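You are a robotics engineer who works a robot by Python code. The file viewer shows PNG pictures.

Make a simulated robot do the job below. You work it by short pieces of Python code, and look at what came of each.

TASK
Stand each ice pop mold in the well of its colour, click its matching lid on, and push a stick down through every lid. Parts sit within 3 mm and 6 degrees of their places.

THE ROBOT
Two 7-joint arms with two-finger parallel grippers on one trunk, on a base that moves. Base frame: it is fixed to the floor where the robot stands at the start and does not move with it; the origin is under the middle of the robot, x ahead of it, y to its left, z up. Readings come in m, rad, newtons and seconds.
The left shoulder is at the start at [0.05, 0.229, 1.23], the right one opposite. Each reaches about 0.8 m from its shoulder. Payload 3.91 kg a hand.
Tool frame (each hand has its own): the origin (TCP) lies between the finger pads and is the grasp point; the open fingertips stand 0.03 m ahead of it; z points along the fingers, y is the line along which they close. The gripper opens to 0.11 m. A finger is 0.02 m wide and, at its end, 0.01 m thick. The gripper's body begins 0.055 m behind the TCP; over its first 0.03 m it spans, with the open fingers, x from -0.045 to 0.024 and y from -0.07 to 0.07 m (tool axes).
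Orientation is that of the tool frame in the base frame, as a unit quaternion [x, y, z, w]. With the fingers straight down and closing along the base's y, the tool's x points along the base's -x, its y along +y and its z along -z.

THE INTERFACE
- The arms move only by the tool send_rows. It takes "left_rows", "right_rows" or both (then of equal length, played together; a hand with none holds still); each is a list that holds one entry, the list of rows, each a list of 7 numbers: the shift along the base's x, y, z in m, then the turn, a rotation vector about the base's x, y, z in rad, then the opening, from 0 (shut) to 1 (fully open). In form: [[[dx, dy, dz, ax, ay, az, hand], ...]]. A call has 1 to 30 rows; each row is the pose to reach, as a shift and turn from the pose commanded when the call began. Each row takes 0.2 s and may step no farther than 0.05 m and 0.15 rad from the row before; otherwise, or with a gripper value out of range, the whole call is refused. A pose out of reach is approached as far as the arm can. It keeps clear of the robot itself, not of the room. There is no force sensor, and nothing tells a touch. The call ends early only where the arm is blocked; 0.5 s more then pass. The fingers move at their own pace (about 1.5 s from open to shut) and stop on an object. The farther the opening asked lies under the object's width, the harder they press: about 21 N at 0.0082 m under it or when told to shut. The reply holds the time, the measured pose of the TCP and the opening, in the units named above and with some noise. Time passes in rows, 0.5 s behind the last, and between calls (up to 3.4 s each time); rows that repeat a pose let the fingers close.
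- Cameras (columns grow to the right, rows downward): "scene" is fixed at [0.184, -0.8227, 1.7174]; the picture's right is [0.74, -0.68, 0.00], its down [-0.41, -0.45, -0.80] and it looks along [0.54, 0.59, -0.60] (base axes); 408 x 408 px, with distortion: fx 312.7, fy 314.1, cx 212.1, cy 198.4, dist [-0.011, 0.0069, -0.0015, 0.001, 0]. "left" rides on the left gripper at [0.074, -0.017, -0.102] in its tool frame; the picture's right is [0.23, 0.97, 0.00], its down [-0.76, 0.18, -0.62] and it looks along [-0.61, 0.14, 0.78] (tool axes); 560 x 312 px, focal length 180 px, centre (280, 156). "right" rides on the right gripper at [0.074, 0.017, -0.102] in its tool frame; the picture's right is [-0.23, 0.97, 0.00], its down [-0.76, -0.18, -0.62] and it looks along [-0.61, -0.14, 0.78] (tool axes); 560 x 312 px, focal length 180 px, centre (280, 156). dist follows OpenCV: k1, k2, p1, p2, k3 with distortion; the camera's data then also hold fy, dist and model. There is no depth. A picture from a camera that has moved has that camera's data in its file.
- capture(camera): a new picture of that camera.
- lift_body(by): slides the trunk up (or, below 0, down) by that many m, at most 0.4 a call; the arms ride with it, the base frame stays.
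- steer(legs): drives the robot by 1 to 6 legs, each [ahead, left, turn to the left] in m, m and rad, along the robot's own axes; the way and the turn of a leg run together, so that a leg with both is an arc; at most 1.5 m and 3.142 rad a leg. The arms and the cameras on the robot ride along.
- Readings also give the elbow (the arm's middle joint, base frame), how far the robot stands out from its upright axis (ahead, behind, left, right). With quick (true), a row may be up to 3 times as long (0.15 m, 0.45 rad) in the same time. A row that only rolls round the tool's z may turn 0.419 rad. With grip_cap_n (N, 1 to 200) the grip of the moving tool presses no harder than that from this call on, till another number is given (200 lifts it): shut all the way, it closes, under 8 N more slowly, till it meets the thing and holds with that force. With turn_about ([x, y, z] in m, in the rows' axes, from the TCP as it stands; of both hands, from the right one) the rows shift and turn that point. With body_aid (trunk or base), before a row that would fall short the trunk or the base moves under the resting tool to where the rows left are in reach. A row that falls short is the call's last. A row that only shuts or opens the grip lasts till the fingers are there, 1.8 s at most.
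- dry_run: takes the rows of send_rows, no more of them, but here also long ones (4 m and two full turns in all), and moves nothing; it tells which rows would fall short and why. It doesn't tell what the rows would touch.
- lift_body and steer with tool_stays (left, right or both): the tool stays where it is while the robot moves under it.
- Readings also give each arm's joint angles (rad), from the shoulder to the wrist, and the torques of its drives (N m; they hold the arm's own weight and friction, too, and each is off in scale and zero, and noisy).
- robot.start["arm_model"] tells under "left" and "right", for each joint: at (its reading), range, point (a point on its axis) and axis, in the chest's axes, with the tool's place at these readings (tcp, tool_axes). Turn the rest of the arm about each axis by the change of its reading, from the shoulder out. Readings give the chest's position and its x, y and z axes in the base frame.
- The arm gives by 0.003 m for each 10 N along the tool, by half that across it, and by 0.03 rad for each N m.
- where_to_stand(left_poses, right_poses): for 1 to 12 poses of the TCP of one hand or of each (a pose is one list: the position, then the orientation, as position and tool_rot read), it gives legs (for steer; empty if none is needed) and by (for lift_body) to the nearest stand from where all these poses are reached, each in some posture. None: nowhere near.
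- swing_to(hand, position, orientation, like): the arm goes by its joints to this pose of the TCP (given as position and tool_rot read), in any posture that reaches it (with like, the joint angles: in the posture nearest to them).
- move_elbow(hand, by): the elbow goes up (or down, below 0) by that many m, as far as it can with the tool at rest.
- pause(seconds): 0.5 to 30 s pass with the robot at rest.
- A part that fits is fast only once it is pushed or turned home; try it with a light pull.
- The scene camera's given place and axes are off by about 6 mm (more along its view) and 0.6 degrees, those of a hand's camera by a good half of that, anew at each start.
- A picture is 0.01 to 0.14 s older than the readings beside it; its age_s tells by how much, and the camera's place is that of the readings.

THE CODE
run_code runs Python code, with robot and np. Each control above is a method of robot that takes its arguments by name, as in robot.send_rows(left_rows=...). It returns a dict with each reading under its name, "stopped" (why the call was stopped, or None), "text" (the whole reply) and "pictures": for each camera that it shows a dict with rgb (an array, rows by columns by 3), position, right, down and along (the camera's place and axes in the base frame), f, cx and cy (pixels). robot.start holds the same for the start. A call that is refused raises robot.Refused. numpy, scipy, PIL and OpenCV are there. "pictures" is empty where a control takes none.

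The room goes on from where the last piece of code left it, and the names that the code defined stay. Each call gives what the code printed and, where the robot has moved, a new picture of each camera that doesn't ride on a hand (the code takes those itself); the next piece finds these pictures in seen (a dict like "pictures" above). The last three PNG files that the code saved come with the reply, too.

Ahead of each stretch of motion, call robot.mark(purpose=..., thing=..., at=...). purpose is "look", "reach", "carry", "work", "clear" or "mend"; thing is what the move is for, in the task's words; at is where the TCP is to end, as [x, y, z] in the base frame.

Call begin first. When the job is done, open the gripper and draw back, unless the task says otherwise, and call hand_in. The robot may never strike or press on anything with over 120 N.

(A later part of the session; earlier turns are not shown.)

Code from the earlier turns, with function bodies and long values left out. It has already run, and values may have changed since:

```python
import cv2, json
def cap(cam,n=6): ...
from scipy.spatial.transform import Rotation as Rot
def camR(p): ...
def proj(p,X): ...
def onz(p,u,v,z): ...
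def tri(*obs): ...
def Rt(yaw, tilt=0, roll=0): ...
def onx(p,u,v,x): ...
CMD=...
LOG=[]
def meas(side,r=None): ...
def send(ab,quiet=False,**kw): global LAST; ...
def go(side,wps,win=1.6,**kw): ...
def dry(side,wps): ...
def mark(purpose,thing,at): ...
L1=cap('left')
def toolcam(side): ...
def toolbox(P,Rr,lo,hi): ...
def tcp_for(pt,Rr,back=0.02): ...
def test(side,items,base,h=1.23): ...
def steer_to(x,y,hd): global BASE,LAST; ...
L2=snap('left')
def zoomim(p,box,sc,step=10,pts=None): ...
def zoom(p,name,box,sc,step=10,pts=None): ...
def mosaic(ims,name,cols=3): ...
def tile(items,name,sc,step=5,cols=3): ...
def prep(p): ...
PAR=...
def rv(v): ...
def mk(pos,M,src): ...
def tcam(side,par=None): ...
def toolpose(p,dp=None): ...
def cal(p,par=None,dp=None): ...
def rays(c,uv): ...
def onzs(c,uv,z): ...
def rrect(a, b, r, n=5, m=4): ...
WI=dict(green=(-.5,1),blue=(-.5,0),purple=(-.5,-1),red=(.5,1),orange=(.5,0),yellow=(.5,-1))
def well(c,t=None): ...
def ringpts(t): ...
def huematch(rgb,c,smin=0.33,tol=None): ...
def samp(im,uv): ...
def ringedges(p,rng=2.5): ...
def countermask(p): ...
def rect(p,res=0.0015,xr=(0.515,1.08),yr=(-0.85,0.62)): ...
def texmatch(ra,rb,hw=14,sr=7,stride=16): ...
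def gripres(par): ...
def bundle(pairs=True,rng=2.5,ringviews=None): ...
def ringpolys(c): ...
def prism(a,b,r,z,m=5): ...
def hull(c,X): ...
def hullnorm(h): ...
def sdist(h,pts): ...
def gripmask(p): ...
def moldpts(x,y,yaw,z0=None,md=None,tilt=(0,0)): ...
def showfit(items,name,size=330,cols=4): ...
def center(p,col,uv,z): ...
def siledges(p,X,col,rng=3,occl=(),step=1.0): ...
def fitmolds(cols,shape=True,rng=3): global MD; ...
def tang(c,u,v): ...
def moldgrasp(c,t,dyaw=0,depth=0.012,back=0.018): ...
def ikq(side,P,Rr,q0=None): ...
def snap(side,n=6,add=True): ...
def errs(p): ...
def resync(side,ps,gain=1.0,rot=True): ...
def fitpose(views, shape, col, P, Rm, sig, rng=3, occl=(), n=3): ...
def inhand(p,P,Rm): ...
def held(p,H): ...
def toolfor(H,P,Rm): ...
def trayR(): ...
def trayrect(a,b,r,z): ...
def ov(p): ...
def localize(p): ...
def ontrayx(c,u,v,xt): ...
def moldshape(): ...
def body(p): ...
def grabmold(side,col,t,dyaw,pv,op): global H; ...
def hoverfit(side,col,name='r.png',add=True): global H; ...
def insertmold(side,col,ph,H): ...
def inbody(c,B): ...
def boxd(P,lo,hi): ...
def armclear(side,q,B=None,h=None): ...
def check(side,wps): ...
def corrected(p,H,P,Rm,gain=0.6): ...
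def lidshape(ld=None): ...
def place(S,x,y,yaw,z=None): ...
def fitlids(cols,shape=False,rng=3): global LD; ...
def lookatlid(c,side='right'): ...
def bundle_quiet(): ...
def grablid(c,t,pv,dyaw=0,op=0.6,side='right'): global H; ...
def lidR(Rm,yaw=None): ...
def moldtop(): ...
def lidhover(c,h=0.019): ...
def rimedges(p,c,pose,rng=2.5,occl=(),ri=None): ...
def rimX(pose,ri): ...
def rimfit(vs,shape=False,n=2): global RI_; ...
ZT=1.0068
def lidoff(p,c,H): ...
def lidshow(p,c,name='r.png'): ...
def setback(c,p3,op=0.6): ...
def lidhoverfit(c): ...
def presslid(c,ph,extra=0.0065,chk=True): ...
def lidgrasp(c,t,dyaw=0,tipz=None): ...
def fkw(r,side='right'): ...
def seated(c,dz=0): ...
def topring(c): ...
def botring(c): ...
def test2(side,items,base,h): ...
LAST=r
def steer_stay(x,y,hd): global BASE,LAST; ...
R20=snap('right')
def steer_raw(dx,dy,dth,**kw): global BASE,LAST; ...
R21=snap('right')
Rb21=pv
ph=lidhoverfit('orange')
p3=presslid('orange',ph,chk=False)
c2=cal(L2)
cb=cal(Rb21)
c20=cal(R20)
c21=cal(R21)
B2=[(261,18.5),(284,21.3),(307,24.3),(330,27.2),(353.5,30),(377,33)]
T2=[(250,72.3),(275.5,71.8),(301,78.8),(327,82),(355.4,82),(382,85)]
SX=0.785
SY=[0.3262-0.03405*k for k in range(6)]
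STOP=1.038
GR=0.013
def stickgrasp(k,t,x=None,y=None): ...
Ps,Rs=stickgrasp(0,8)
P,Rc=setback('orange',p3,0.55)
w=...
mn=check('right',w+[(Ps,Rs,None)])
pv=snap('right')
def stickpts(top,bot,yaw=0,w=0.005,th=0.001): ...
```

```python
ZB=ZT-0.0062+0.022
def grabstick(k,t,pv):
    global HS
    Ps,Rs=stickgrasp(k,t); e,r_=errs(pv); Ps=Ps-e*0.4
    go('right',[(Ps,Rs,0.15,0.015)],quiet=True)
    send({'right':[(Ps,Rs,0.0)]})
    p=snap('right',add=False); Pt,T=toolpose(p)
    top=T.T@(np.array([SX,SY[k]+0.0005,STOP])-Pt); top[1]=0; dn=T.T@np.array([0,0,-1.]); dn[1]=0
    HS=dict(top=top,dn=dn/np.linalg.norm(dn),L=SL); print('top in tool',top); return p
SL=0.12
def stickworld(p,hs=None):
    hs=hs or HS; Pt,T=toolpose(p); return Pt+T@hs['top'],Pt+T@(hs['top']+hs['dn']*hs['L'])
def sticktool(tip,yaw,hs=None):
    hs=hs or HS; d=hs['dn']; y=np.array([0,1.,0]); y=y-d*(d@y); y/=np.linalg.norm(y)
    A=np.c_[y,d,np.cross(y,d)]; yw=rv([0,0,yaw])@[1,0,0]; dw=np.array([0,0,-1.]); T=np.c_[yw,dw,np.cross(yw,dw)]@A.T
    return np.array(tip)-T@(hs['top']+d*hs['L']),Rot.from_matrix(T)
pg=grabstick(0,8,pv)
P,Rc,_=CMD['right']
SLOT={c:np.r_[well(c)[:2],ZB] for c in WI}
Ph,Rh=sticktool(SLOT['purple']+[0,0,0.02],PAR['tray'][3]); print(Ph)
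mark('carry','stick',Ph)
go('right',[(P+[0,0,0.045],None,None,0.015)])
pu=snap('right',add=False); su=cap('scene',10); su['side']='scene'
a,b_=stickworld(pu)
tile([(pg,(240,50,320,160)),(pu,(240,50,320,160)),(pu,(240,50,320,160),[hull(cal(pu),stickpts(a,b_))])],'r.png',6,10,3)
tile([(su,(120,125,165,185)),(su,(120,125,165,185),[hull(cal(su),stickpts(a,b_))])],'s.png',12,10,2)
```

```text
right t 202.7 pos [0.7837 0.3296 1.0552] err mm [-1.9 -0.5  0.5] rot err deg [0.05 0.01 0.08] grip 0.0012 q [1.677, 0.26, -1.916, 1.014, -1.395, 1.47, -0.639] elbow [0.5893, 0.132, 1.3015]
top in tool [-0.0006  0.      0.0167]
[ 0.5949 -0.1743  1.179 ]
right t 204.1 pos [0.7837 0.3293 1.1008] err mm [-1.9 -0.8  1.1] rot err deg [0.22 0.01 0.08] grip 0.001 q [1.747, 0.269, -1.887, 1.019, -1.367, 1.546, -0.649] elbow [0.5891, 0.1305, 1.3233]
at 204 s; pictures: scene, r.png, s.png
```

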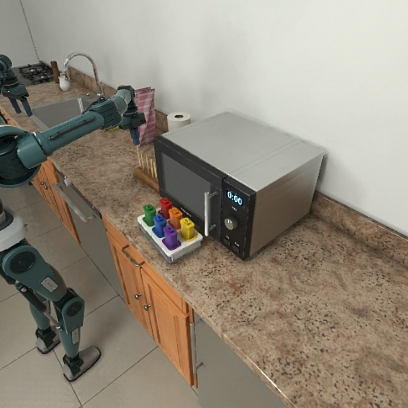

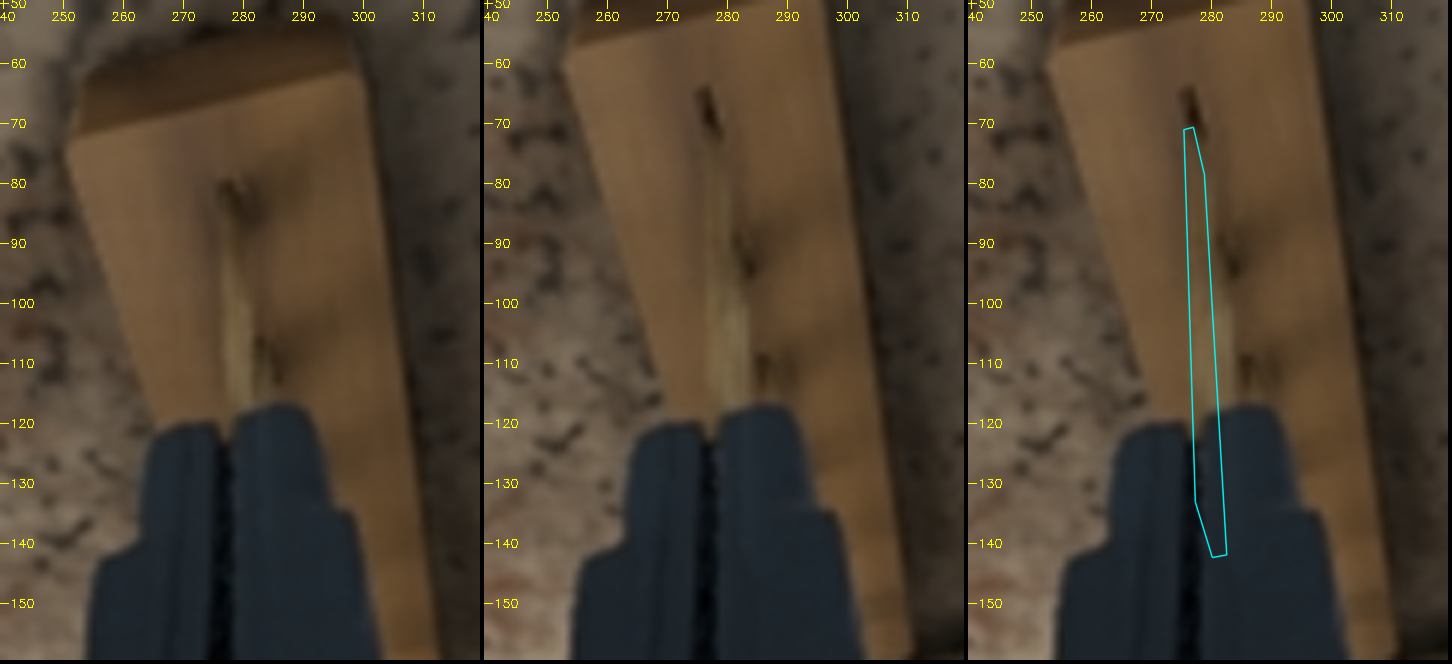

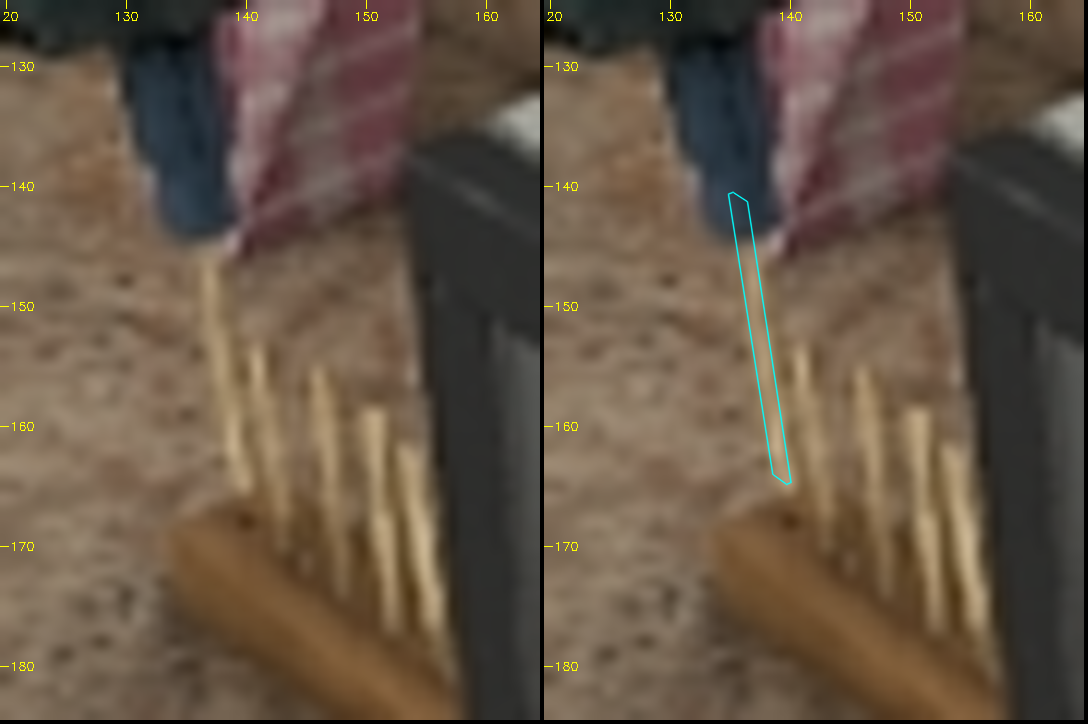

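```python
SL=0.124; HS['L']=SL
Ph,Rh=sticktool(SLOT['purple']+[0,0,0.012],PAR['tray'][3]); print(Ph)
P=CMD['right'][0]
w=[(P+[-0.06,-0.005,0.035],None,None,0.045),([0.655,0.17,1.18],Rh,None,0.045),([0.603,-0.05,1.187],Rh,None,0.045),(Ph+[0.001,0.012,0.01],Rh,None,0.04),(Ph,Rh,None,0.015)]
mn=check('right',w); assert min(mn.values())>0.005
go('right',w)
ph=snap('right'); localize(ph); sh=cap('scene',12); sh['side']='scene'
def funnel(c,z=None): return np.array([[-.00375,-.0076,0],[.00375,-.0076,0],[.00375,.0076,0],[-.00375,.0076,0]])@trayR().T+SLOT[c]
def stickshow(ph,sh,c):
    a,b_=stickworld(ph); yw=PAR['tray'][3]; u=proj(cal(sh),SLOT[c])[0].astype(int)
    box=(245,45,315,125); bs=(u[0]-20,u[1]-32,u[0]+15,u[1]+8)
    tile([(ph,box),(ph,box,[hull(cal(ph),stickpts(a,b_,yw)),proj(cal(ph),funnel(c))])],'r.png',9,10,2)
    tile([(sh,bs),(sh,bs,[hull(cal(sh),stickpts(a,b_,yw)),proj(cal(sh),funnel(c))])],'s.png',16,5,2)
    print('tip - slot mm',np.round((b_-SLOT[c])@trayR()*1000,1))
stickshow(ph,sh,'purple')
```

```text
[ 0.5949 -0.1743  1.175 ]
rows 16 ik err 0.0002 {'elbow': 0.129, 'fore': 0.134, 'wrist': 0.096, 'cam': 0.106, 'housing': 0.06}
16 every row is in reach
right t 207.8 pos [ 0.5935 -0.175   1.1734] err mm [-1.4 -0.7 -1.6] rot err deg [0.15 0.22 0.07] grip 0.001 q [2.119, 1.747, -1.744, 1.709, -1.756, 1.981, -1.365] elbow [0.319, -0.1789, 1.2512]
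  localize n 23 dp [ 0.14  0.22  0.16  0.05 -0.09 -0.13] rms px 0.35
tip - slot mm [-0.8 -0.5 10.5]
at 208 s; pictures: scene, r.png, s.png
```

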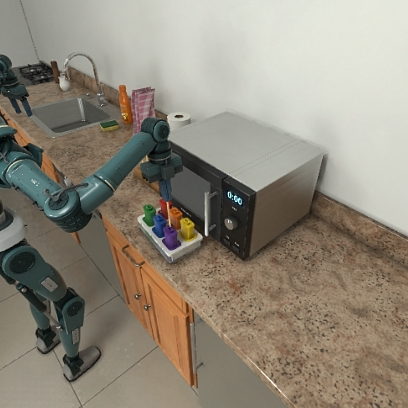

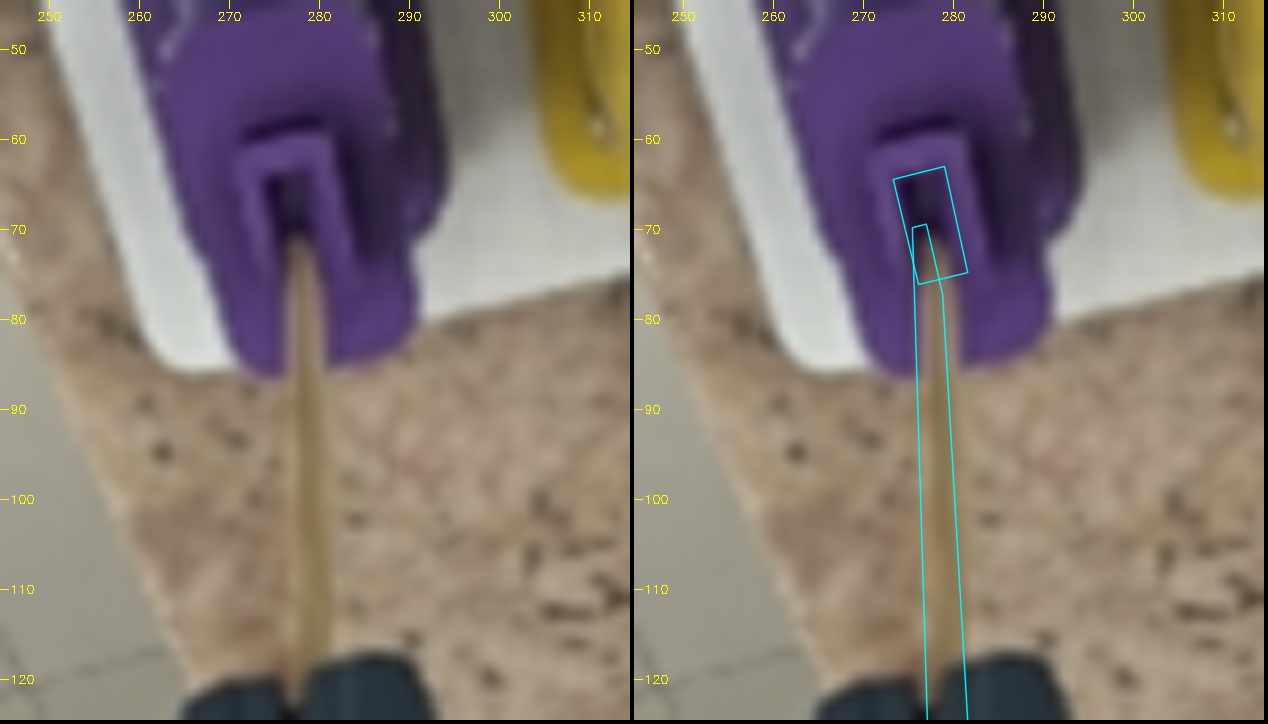

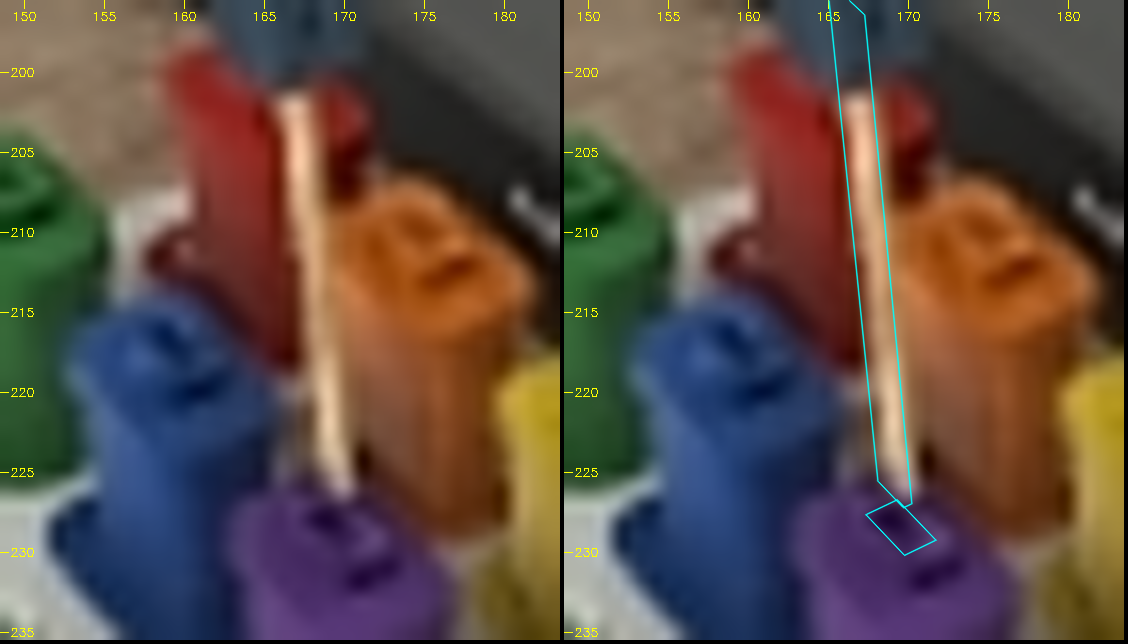

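```python
def tipmeasure(p,rows=range(75,82)):
    # sideways offset of the stick against the model near its tip, in mm along the tray's x
    a,b_=stickworld(p); c=cal(p); h=hull(c,stickpts(a,b_,PAR['tray'][3])); im=p['rgb'].astype(float); out=[]
    for v in rows:
        us=np.arange(270,286,0.05); ins=sdist(h,np.c_[us,np.full(len(us),v)])<0
        if not ins.any(): continue
        um=us[ins].mean(); uu=np.arange(um-4.2,um+5.2,0.1); pr=samp(im,np.c_[uu,np.full(len(uu),v)]); bg=np.linspace(pr[0],pr[-1],len(uu))
        d=np.linalg.norm((pr-pr.mean(1,keepdims=True))-(bg-bg.mean(1,keepdims=True)),axis=1); d=np.maximum(d-0.4*d.max(),0); out.append((uu*d).sum()/d.sum()-um)
    px=np.median(out); dist=(b_-c['position'])@c['along']; print('  stick off model px',np.round(out,2),'-> mm',round(px*dist/180.4*1000,2)); return px*dist/180.4
dx=tipmeasure(ph)
def aim(ph,c,dx,gain=0.6):
    a,b_=stickworld(ph); e,r_=errs(ph); P,Rc,_=CMD['right']
    tip=b_+trayR()@[dx,0,0]; d=SLOT[c]-tip; off=(e+np.cross(r_,tip-P))
    Pn=P+d+off*(1-gain); print('  tip - slot',np.round(-d@trayR()*1000,1),'servo part',np.round(off*1000,1)); return Pn,Rc
P0s,Rc=aim(ph,'purple',dx)
mark('work','stick',P0s-[0,0,0.098])
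go('right',[(P0s+[0,0,0.004],Rc,None,0.008),(P0s-[0,0,0.008],Rc,None,0.006),(P0s-[0,0,0.025],Rc,None,0.01)],win=1.0)
p1=snap('right',add=False); localize(p1); s1_=cap('scene',8); s1_['side']='scene'; stickshow(p1,s1_,'purple'); print(LAST['right_joint torques'],LOG[-2]['right_joint torques'])
```

```text
stick off model px [1.22 1.15 1.13 1.12 1.1  1.1  1.07] -> mm 1.42
  tip - slot [ 0.6 -0.5 10.5] servo part [-0.9 -0.5 -1.5]
right t 209.4 pos [ 0.593  -0.1741  1.1403] err mm [-1.  -0.2  1.4] rot err deg [ 0.14  0.21 -0.02] grip 0.001 q [2.061, 1.784, -1.792, 1.742, -1.763, 1.878, -1.349] elbow [0.3061, -0.1777, 1.251]
  localize n 21 dp [ 0.09  0.    0.12  0.   -0.04  0.06] rms px 0.21
tip - slot mm [ -2.    0.4 -23.6]
[4.95, -5.76, 8.03, 0.89, -0.14, 0.01, -0.1] [4.86, -6.83, 7.11, 0.55, -0.18, -0.07, -0.05]
at 209 s; pictures: scene, r.png, s.png
```

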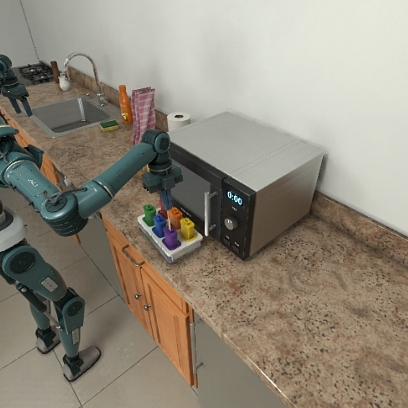

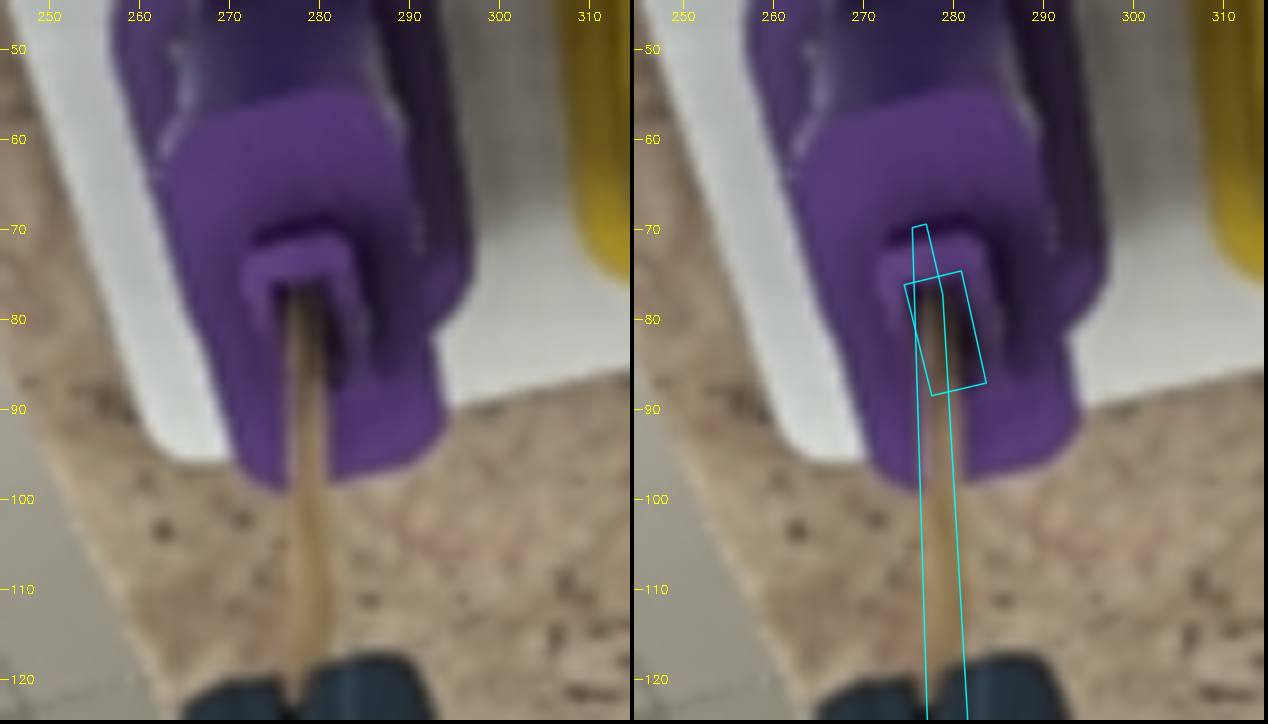

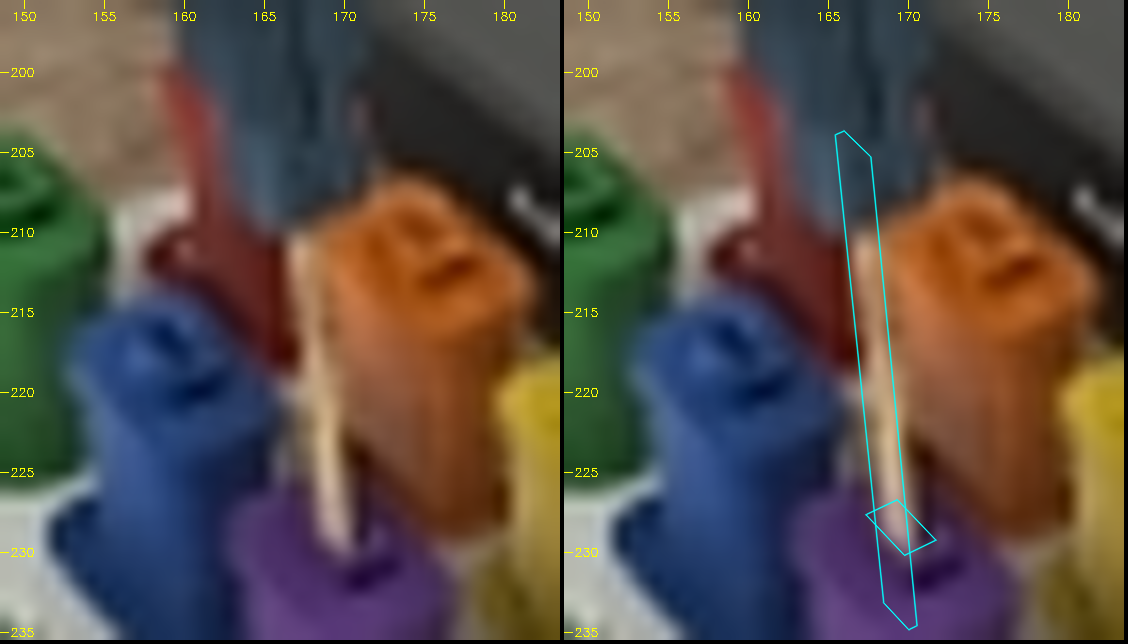

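```python
sh_=trayR()@[0.0017,0,0]
go('right',[(P0s+sh_*0.9-[0,0,0.088],Rc,None,0.016)],win=1.0)
p2=snap('right',add=False); localize(p2); print('depth',np.round((stickworld(p2)[1]-SLOT['purple'])@trayR()*1000,1),errs(p2)[0]*1000,LAST['right_joint torques'])
if errs(p2)[0][2]<0.003:
    go('right',[(P0s+sh_-[0,0,0.102],Rc,None,0.006)],win=1.0)
p3=snap('right',add=False); localize(p3); print('depth',np.round((stickworld(p3)[1]-SLOT['purple'])@trayR()*1000,1),errs(p3)[0]*1000,LAST['right_joint torques'])
tile([(p2,(235,70,325,170)),(p3,(235,70,325,170))],'r.png',7,10,2)
```

```text
right t 210.7 pos [ 0.5933 -0.1751  1.0768] err mm [-2.3 -1.   0.9] rot err deg [0.15 0.38 0.06] grip 0.001 q [1.97, 1.805, -1.904, 1.747, -1.78, 1.679, -1.326] elbow [0.2968, -0.1796, 1.2469]
  localize n 18 dp [ 1.3  -0.02 -0.38 -0.11 -0.19 -0.59] rms px 0.74
depth [  0.3  -0.  -88.1] [ 0.4199 -0.6656 -0.9821] [4.43, -4.77, 8.0, 0.0, -0.24, -0.07, -0.16]
right t 211.9 pos [ 0.5949 -0.1735  1.067 ] err mm [-0.8  0.6  5.1] rot err deg [-0.19 -0.1  -0.07] grip 0.001 q [1.951, 1.805, -1.92, 1.751, -1.787, 1.641, -1.318] elbow [0.2968, -0.1796, 1.2469]
  localize n 20 dp [ 0.82 -0.82 -0.63 -0.28 -0.25 -1.24] rms px 0.99
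depth [  2.2   0.  -97.5] [1.066  0.0844 3.5668] [1.41, -4.22, 4.86, 0.64, 0.09, -0.34, 0.01]
at 212 s; pictures: scene, r.png
```

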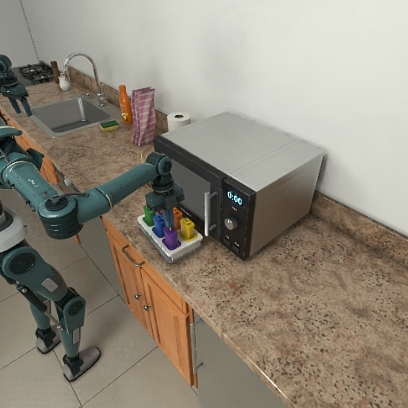

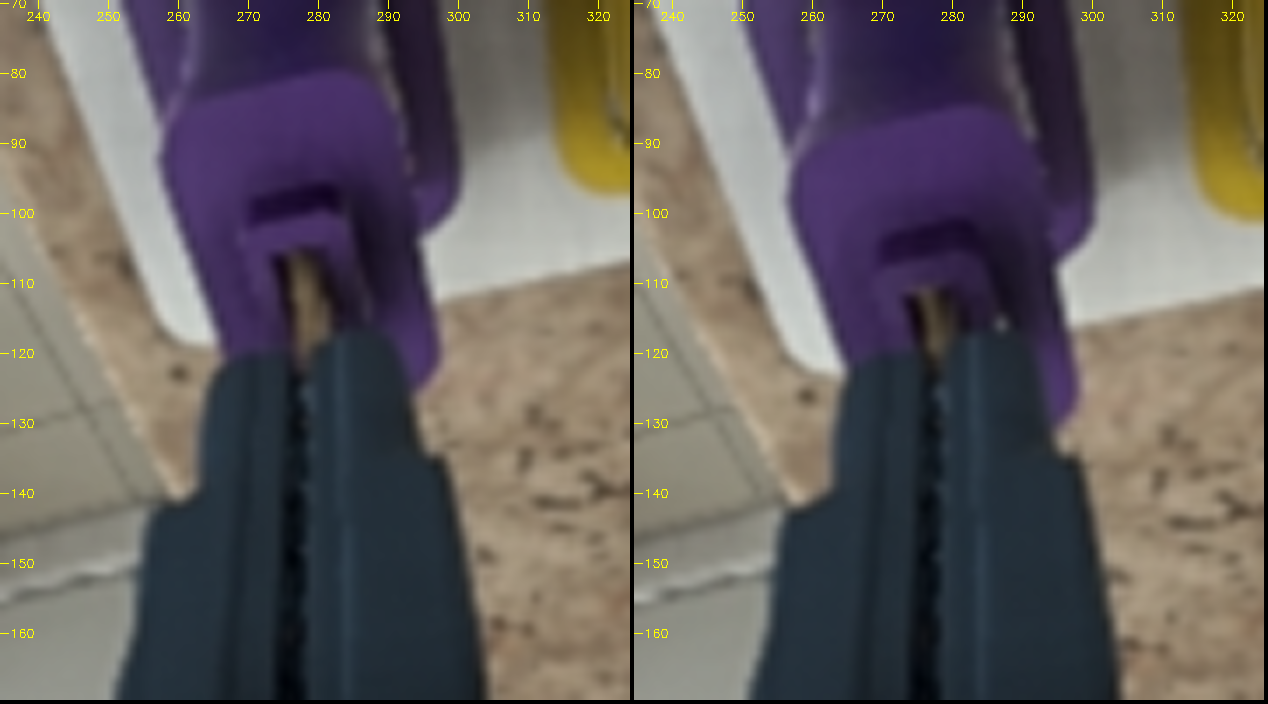

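```python
P,Rc,_=CMD['right']; Pend=P.copy()
go('right',[(P+[0,0,0.0045+0.006],Rc,None,0.008)],win=1.0)
p4=snap('right',add=False); print(LAST['right_joint torques'])
tile([(p3,(235,70,325,170)),(p4,(235,70,325,170))],'r.png',7,10,2)
```

```text
right t 212.8 pos [ 0.5946 -0.1755  1.072 ] err mm [-1.1 -1.4 -0.4] rot err deg [ 0.06  0.13 -0.09] grip 0.001 q [1.951, 1.803, -1.901, 1.747, -1.78, 1.662, -1.325] elbow [0.2978, -0.1779, 1.2445]
[5.03, -5.05, 8.49, 0.78, -0.13, 0.03, -0.03]
at 213 s; pictures: scene, r.png
```

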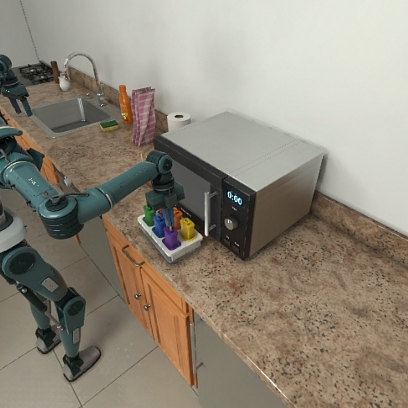

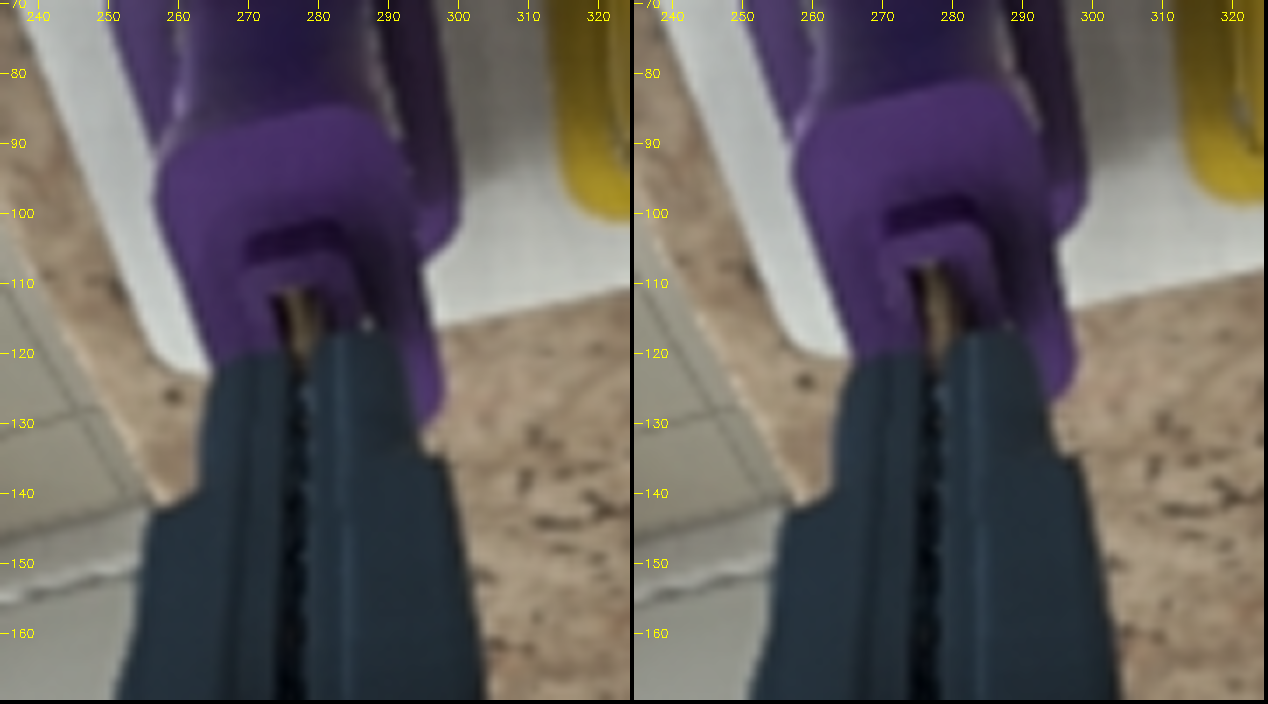

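```python
go('right',[(Pend-[0,0,0.0045],Rc,None,0.006)],win=1.0)
p5=snap('right',add=False); print(LAST['right_joint torques'],p5['P0'],p3['P0'])
def shift(pa,pb,box):
    x0,y0,x1,y1=box; a=pa['rgb'].astype(np.float32).mean(2); b_=pb['rgb'].astype(np.float32).mean(2)
    up=lambda z:cv2.resize(z,None,fx=8,fy=8,interpolation=cv2.INTER_CUBIC)
    r=cv2.matchTemplate(up(b_[y0-7:y1+7,x0-4:x1+4]),up(a[y0:y1,x0:x1]),cv2.TM_CCOEFF_NORMED); i,j=np.unravel_index(r.argmax(),r.shape); return (j/8-4,i/8-7,round(float(r.max()),2))
print('lid shift px: first press -> pull',shift(p3,p4,(264,92,292,108)),' first press -> firm press',shift(p3,p5,(264,92,292,108)))
tile([(p3,(235,70,325,170)),(p5,(235,70,325,170))],'r.png',7,10,2)
```

```text
right t 214.1 pos [ 0.5945 -0.174   1.0666] err mm [-1.2  0.1  9.2] rot err deg [-0.37 -0.26 -0.14] grip 0.001 q [1.934, 1.801, -1.911, 1.749, -1.787, 1.632, -1.316] elbow [0.2977, -0.1801, 1.2463]
[-0.99, -4.13, 1.46, -0.33, 0.45, -0.49, -0.09] [ 0.5952 -0.1737  1.0661] [ 0.596  -0.1732  1.0661]
lid shift px: first press -> pull (np.float64(0.5), np.float64(-4.125), 0.98)  first press -> firm press (np.float64(0.375), np.float64(0.125), 0.99)
at 214 s; pictures: scene, r.png
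```

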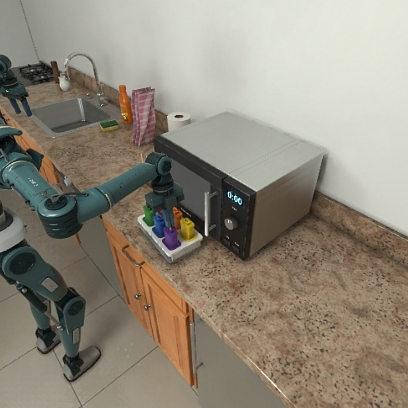

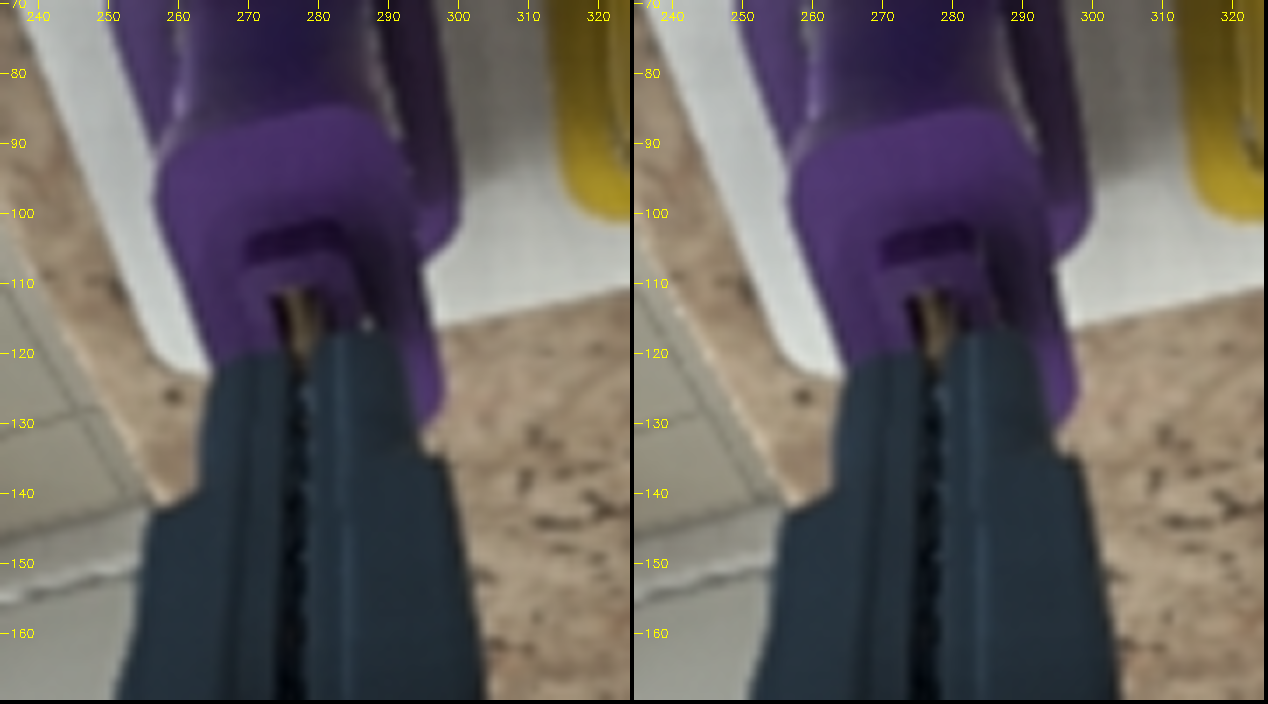

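```python
go('right',[(Pend+[0,0,0.0045+0.0045],Rc,None,0.008)],win=1.0)
p6=snap('right',add=False)
print('lid shift px: firm press -> pull',shift(p5,p6,(264,92,292,108)),'ring',shift(p5,p6,(310,88,324,104)),p6['P0'])
go('right',[(Pend+[0,0,0.0015],Rc,None,0.006)],win=1.0)
p7=snap('right',add=False)
print('lid shift px: firm press -> seated again',shift(p5,p7,(264,92,292,108)),p7['P0'])
```

```text
right t 215.0 pos [ 0.5947 -0.1737  1.0706] err mm [-1.   0.4 -0.3] rot err deg [ 0.05 -0.03  0.  ] grip 0.001 q [1.934, 1.805, -1.89, 1.751, -1.778, 1.653, -1.321] elbow [0.297, -0.1789, 1.2464]
lid shift px: firm press -> pull (np.float64(0.375), np.float64(-2.875), 0.98) ring (np.float64(0.375), np.float64(-2.0), 0.99) [ 0.5948 -0.1738  1.071 ]
right t 215.9 pos [ 0.5946 -0.174   1.0672] err mm [-1.1  0.1  3.8] rot err deg [-0.03 -0.11  0.01] grip 0.001 q [2.014, 1.812, -1.977, 1.749, -1.801, 1.649, -1.323] elbow [0.2988, -0.1764, 1.2422]
lid shift px: firm press -> seated again (np.float64(0.0), np.float64(0.375), 0.99) [ 0.5948 -0.1737  1.0673]
at 216 s; pictures: scene
```

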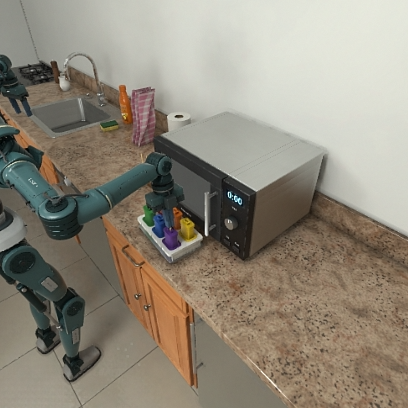

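```python
def release_and_fetch(k,t=8):
    P,Rc,_=CMD['right']; Pm=meas('right')[0]; P=np.array([P[0],P[1],Pm[2]-0.001])
    mark('clear','stick',P+[0,0,0.035])
    send({'right':[(P,Rc,0.0),(P,Rc,0.2)]},quiet=True)
    Ps,Rs=stickgrasp(k,t)
    w=[(P+[0,0,0.035],Rc,0.2,0.025),([min(P[0],0.655),max(P[1]+0.03,0.02),1.108],Rc,0.22,0.045),([0.672,0.16,1.108],Rs,0.22,0.045),(Ps+[-0.02,0,0.048],Rs,0.22,0.045),(Ps+[0,0,0.03],Rs,0.22,0.02)]
    mn=check('right',w+[(Ps,Rs,None)]); assert min(mn.values())>0.004
    mark('reach','stick',Ps)
    go('right',w); pv=snap('right',add=False); print(errs(pv),armclear('right',LAST['right_joint angles']))
    zoom(pv,'r.png',(220,40,340,190),5,10,[hull(cal(pv),stickpts([SX,SY[k],STOP],[SX,SY[k],0.9425]))]); return pv
pv=release_and_fetch(1)
sN=cap('scene',12); sN['side']='scene'; zoom(sN,'s.png',(125,140,215,265),7,10)
```

```text
rows 17 ik err 0.0002 {'elbow': 0.118, 'fore': 0.094, 'wrist': 0.049, 'cam': 0.088, 'housing': 0.032}
17 every row is in reach
right t 220.4 pos [0.7833 0.2963 1.0847] err mm [-1.7  0.4 -0.1] rot err deg [-0.03  0.06 -0.25] grip 0.0241 q [1.723, 0.368, -1.869, 1.108, -1.417, 1.531, -0.648] elbow [0.5879, 0.097, 1.3134]
(array([-0.001 ,  0.0007, -0.0007]), array([-0.0007,  0.0013, -0.0041])) {'elbow': 0.123, 'fore': 0.106, 'wrist': 0.153, 'cam': 0.261, 'housing': 0.154}
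at 220 s; pictures: scene, r.png, s.png
```

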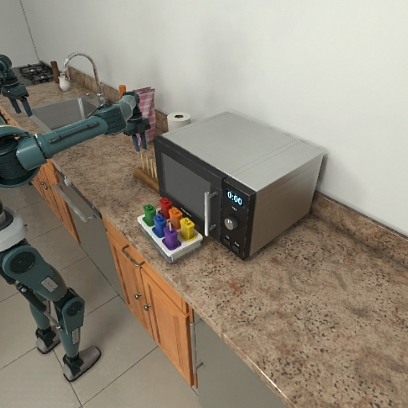

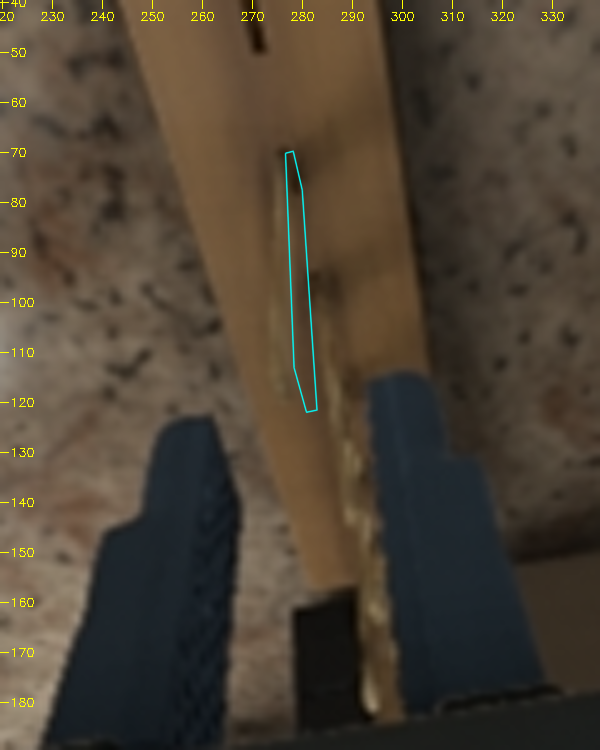

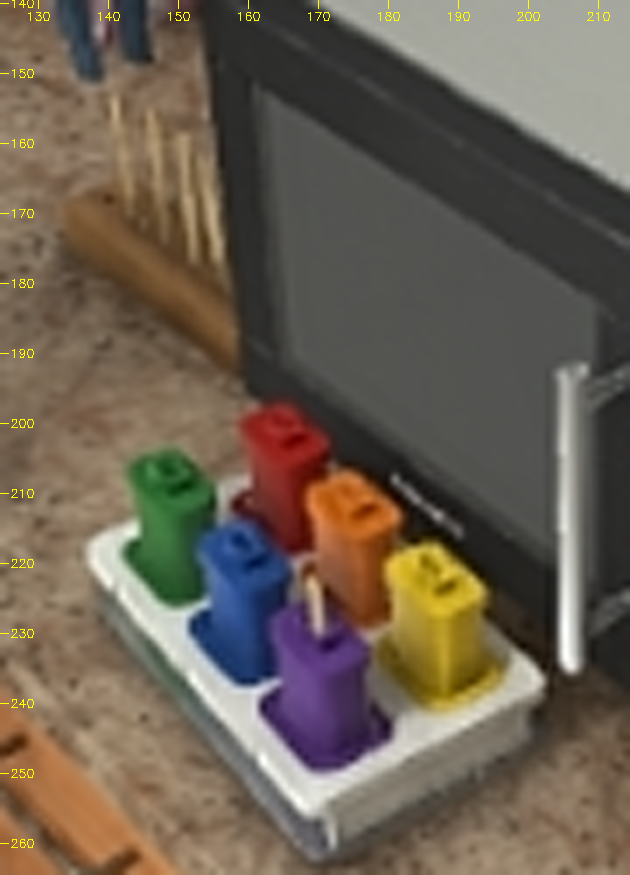

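```python
def carrystick(k,c,pv,t=8):
    global ph,sh
    pg=grabstick(k,t,pv); assert 0.0003<LAST['right_grip_width']<0.003
    P,Rc,_=CMD['right']; Ph,Rh=sticktool(SLOT[c]+[-0.001,0,0.012],PAR['tray'][3])
    w=[(P+[0,0,0.05],None,None,0.02),(P+[-0.06,0.0,0.085],None,None,0.045),([0.655,min(0.17,P[1]-0.02),1.18],Rh,None,0.045),([min(Ph[0],0.655),Ph[1]+0.07,1.187],Rh,None,0.045),(Ph+[0,0.012,0.01],Rh,None,0.04),(Ph,Rh,None,0.015)]
    mn=check('right',w+[(Ph-[0,0,0.11],Rh,None)]); assert min(mn.values())>0.004
    mark('carry','stick',Ph)
    go('right',w)
    ph=snap('right',add=False); localize(ph); sh=cap('scene',12); sh['side']='scene'; stickshow(ph,sh,c); return tipmeasure(ph)
dx=carrystick(1,'yellow',pv)
```

```text
right t 222.3 pos [0.7839 0.2957 1.056 ] err mm [-1.5  0.1  0.9] rot err deg [-0.03 -0.1  -0.24] grip 0.0009 q [1.674, 0.367, -1.883, 1.108, -1.443, 1.482, -0.639] elbow [0.5917, 0.1017, 1.2996]
top in tool [-0.0004  0.      0.0175]
rows 21 ik err 0.0002 {'elbow': 0.117, 'fore': 0.055, 'wrist': 0.027, 'cam': 0.03, 'housing': 0.015}
21 every row is in reach
right t 226.4 pos [ 0.658  -0.1826  1.1745] err mm [-1.5 -2.3 -1.4] rot err deg [0.19 0.04 0.08] grip 0.0009 q [2.044, 1.543, -1.77, 1.445, -1.737, 1.871, -1.414] elbow [0.3734, -0.1669, 1.2849]
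  localize n 14 dp [ 0.56 -0.55  0.27 -0.21 -0.17  0.05] rms px 0.23
tip - slot mm [-1.5 -1.8 10.7]
  stick off model px [0.94 0.85 0.84 0.84 0.81 0.79 0.8 ] -> mm 1.06
at 226 s; pictures: scene, r.png, s.png
```

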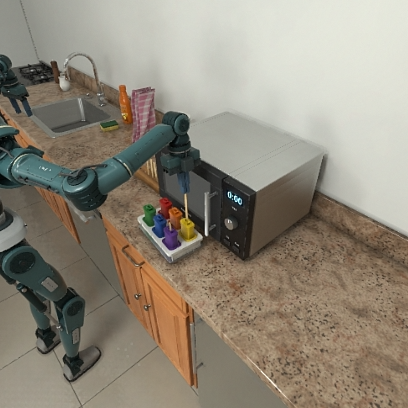

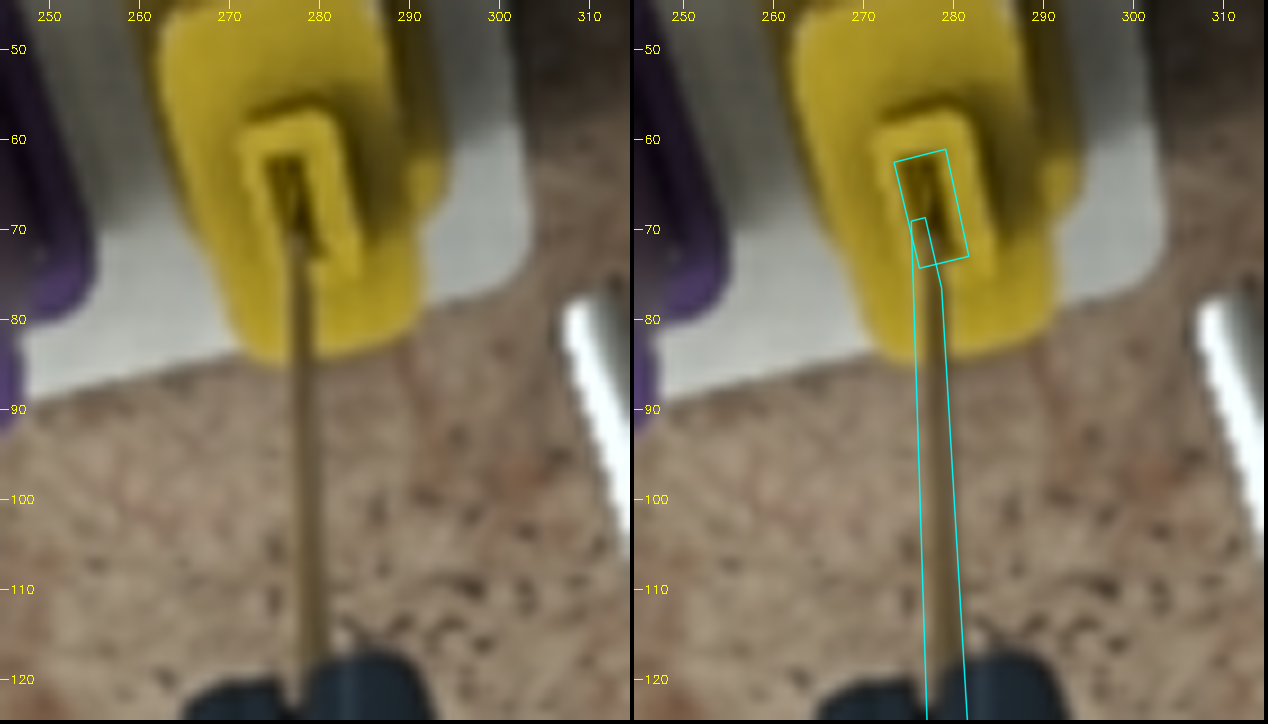

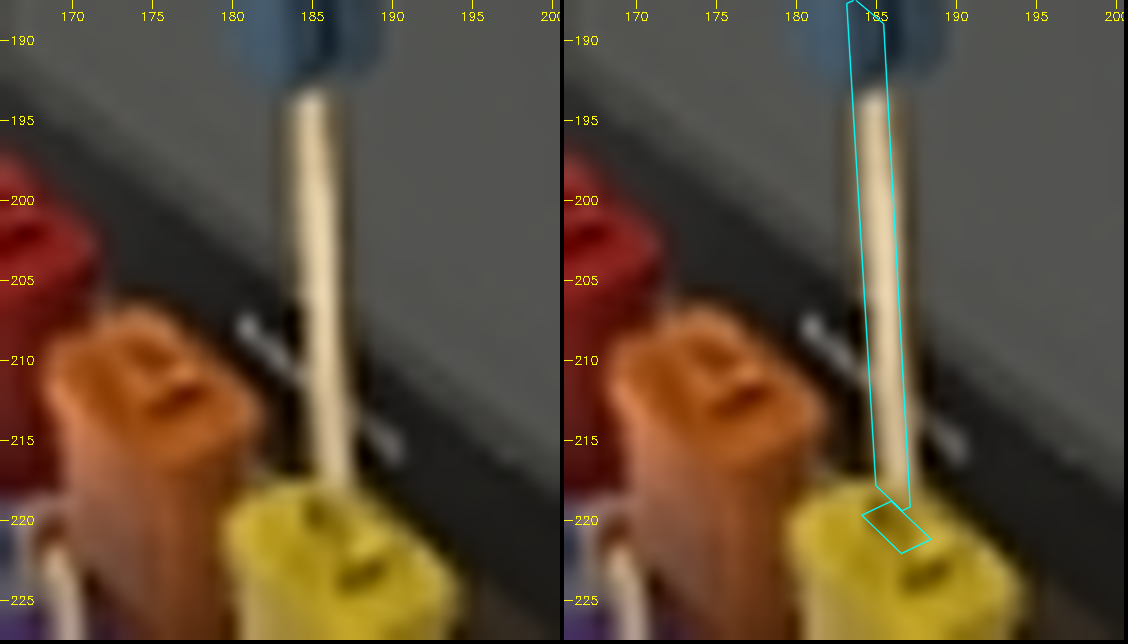

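```python
def pushstick(c,ph,dx,gain=0.8):
    P0s,Rc=aim(ph,c,dx,gain); sh_=trayR()@[dx,0,0]
    mark('work','stick',P0s-[0,0,0.097])
    go('right',[(P0s+[0,0,0.004],Rc,None,0.008),(P0s-[0,0,0.006],Rc,None,0.006),(P0s-[0,0,0.018],Rc,None,0.01)],win=1.0)
    p1=snap('right',add=False); ez=errs(p1)[0][2]-errs(ph)[0][2]*gain; d=(stickworld(p1)[1]-SLOT[c])@trayR()*1000; print('  depth',np.round(d,1))
    if d[2]>-14.5:
        tile([(p1,(245,45,315,125))],'r.png',9,10,1); print('HELD BACK'); return None
    go('right',[(P0s+sh_*0.9-[0,0,0.09],Rc,None,0.018),(P0s+sh_-[0,0,0.1015],Rc,None,0.006)],win=1.0)
    p3=snap('right',add=False); d=(stickworld(p3)[1]-SLOT[c])@trayR()*1000; print('  depth',np.round(d,1),'give mm',np.round(errs(p3)[0]*1000,1),armclear('right',LAST['right_joint angles']))
    tile([(p1,(235,55,325,170)),(p3,(235,55,325,170))],'r.png',6.5,10,2); return p3
p3=pushstick('yellow',ph,dx)
```

```text
tip - slot [-0.4 -1.8 10.7] servo part [-0.6 -1.6 -1.3]
right t 227.7 pos [ 0.66   -0.1808  1.1469] err mm [ 0.  -1.9 -0. ] rot err deg [0.19 0.04 0.08] grip 0.0009 q [1.988, 1.562, -1.796, 1.471, -1.726, 1.789, -1.391] elbow [0.3682, -0.1677, 1.2793]
  depth [ -1.   -0.3 -17.7]
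right t 229.4 pos [ 0.6608 -0.179   1.0665] err mm [-0.2 -0.   3.1] rot err deg [-0.21 -0.03 -0.07] grip 0.0009 q [1.826, 1.578, -1.883, 1.489, -1.707, 1.543, -1.351] elbow [0.3626, -0.1671, 1.2719]
  depth [  0.3   0.9 -97.2] give mm [-0.2 -0.   3.3] {'elbow': 0.294, 'fore': 0.055, 'wrist': 0.028, 'cam': 0.03, 'housing': 0.015}
at 229 s; pictures: scene, r.png
```

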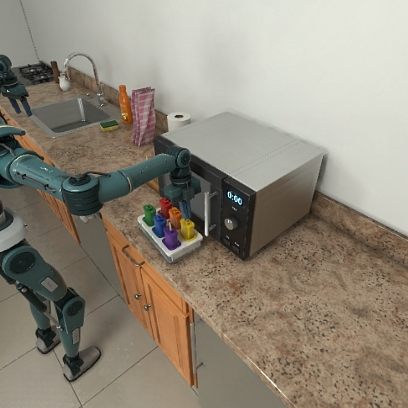

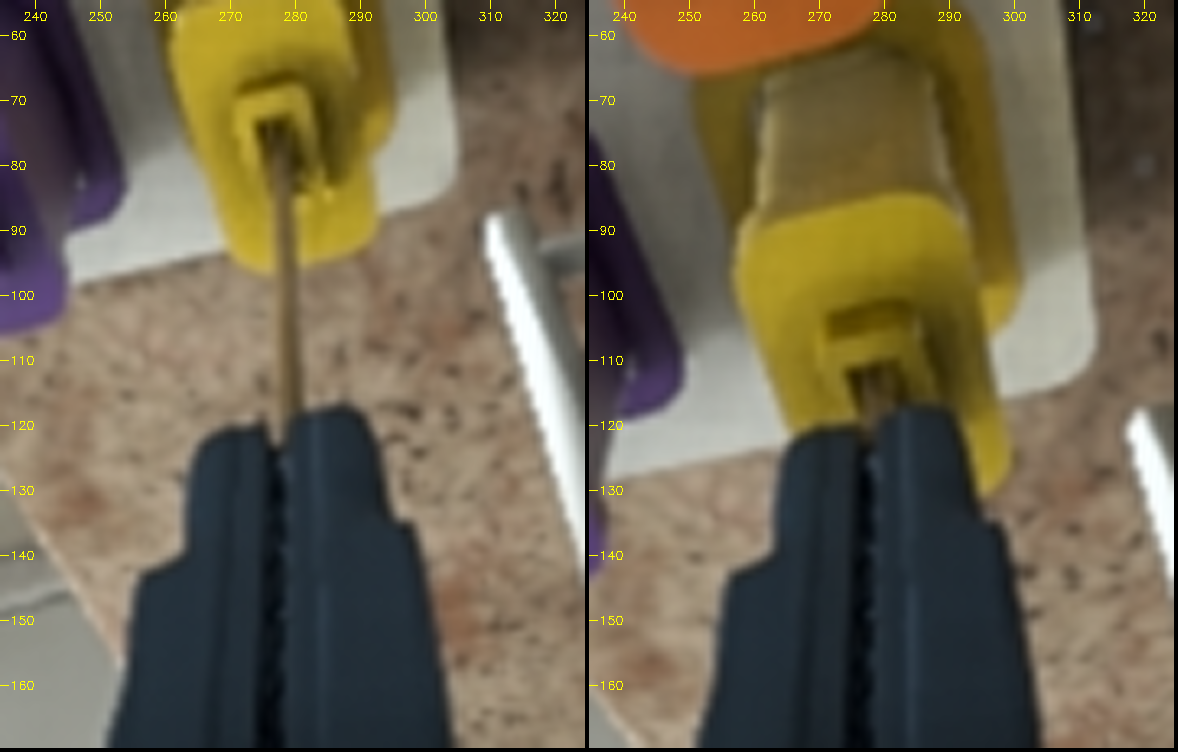

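```python
pv=release_and_fetch(2)
import shutil; shutil.copy('r.png','v.png')
dx=carrystick(2,'orange',pv)
```

```text
rows 16 ik err 0.0002 {'elbow': 0.117, 'fore': 0.058, 'wrist': 0.03, 'cam': 0.029, 'housing': 0.015}
16 every row is in reach
right t 233.9 pos [0.7836 0.2616 1.0859] err mm [-1.4 -0.3  1.1] rot err deg [0.05 0.01 0.08] grip 0.0239 q [1.71, 0.478, -1.822, 1.196, -1.471, 1.553, -0.665] elbow [0.584, 0.0656, 1.306]
(array([-0.0003, -0.0009, -0.0004]), array([ 0.0013, -0.0004,  0.0005])) {'elbow': 0.124, 'fore': 0.086, 'wrist': 0.118, 'cam': 0.227, 'housing': 0.119}
right t 235.6 pos [0.7842 0.2625 1.0548] err mm [-0.9  0.3 -0.1] rot err deg [ 0.05 -0.16  0.09] grip 0.0011 q [1.66, 0.471, -1.836, 1.187, -1.497, 1.503, -0.66] elbow [0.5845, 0.0675, 1.2934]
top in tool [-0.0017  0.      0.0169]
rows 19 ik err 0.0002 {'elbow': 0.119, 'fore': 0.049, 'wrist': 0.024, 'cam': 0.024, 'housing': 0.019}
19 every row is in reach
right t 239.2 pos [ 0.6653 -0.1087  1.175 ] err mm [-0.8 -1.3 -0.1] rot err deg [ 0.   -0.2  -0.06] grip 0.0007 q [1.99, 1.487, -1.737, 1.618, -1.656, 1.874, -1.171] elbow [0.3851, -0.1645, 1.29]
  localize n 20 dp [ 0.35  0.5   0.34  0.07 -0.12 -0.02] rms px 0.46
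tip - slot mm [-0.4 -0.8 11.5]
  stick off model px [0.21 0.4  0.56 0.59 0.64 0.67 0.67] -> mm 0.75
at 239 s; pictures: scene, v.png, r.png, s.png
```

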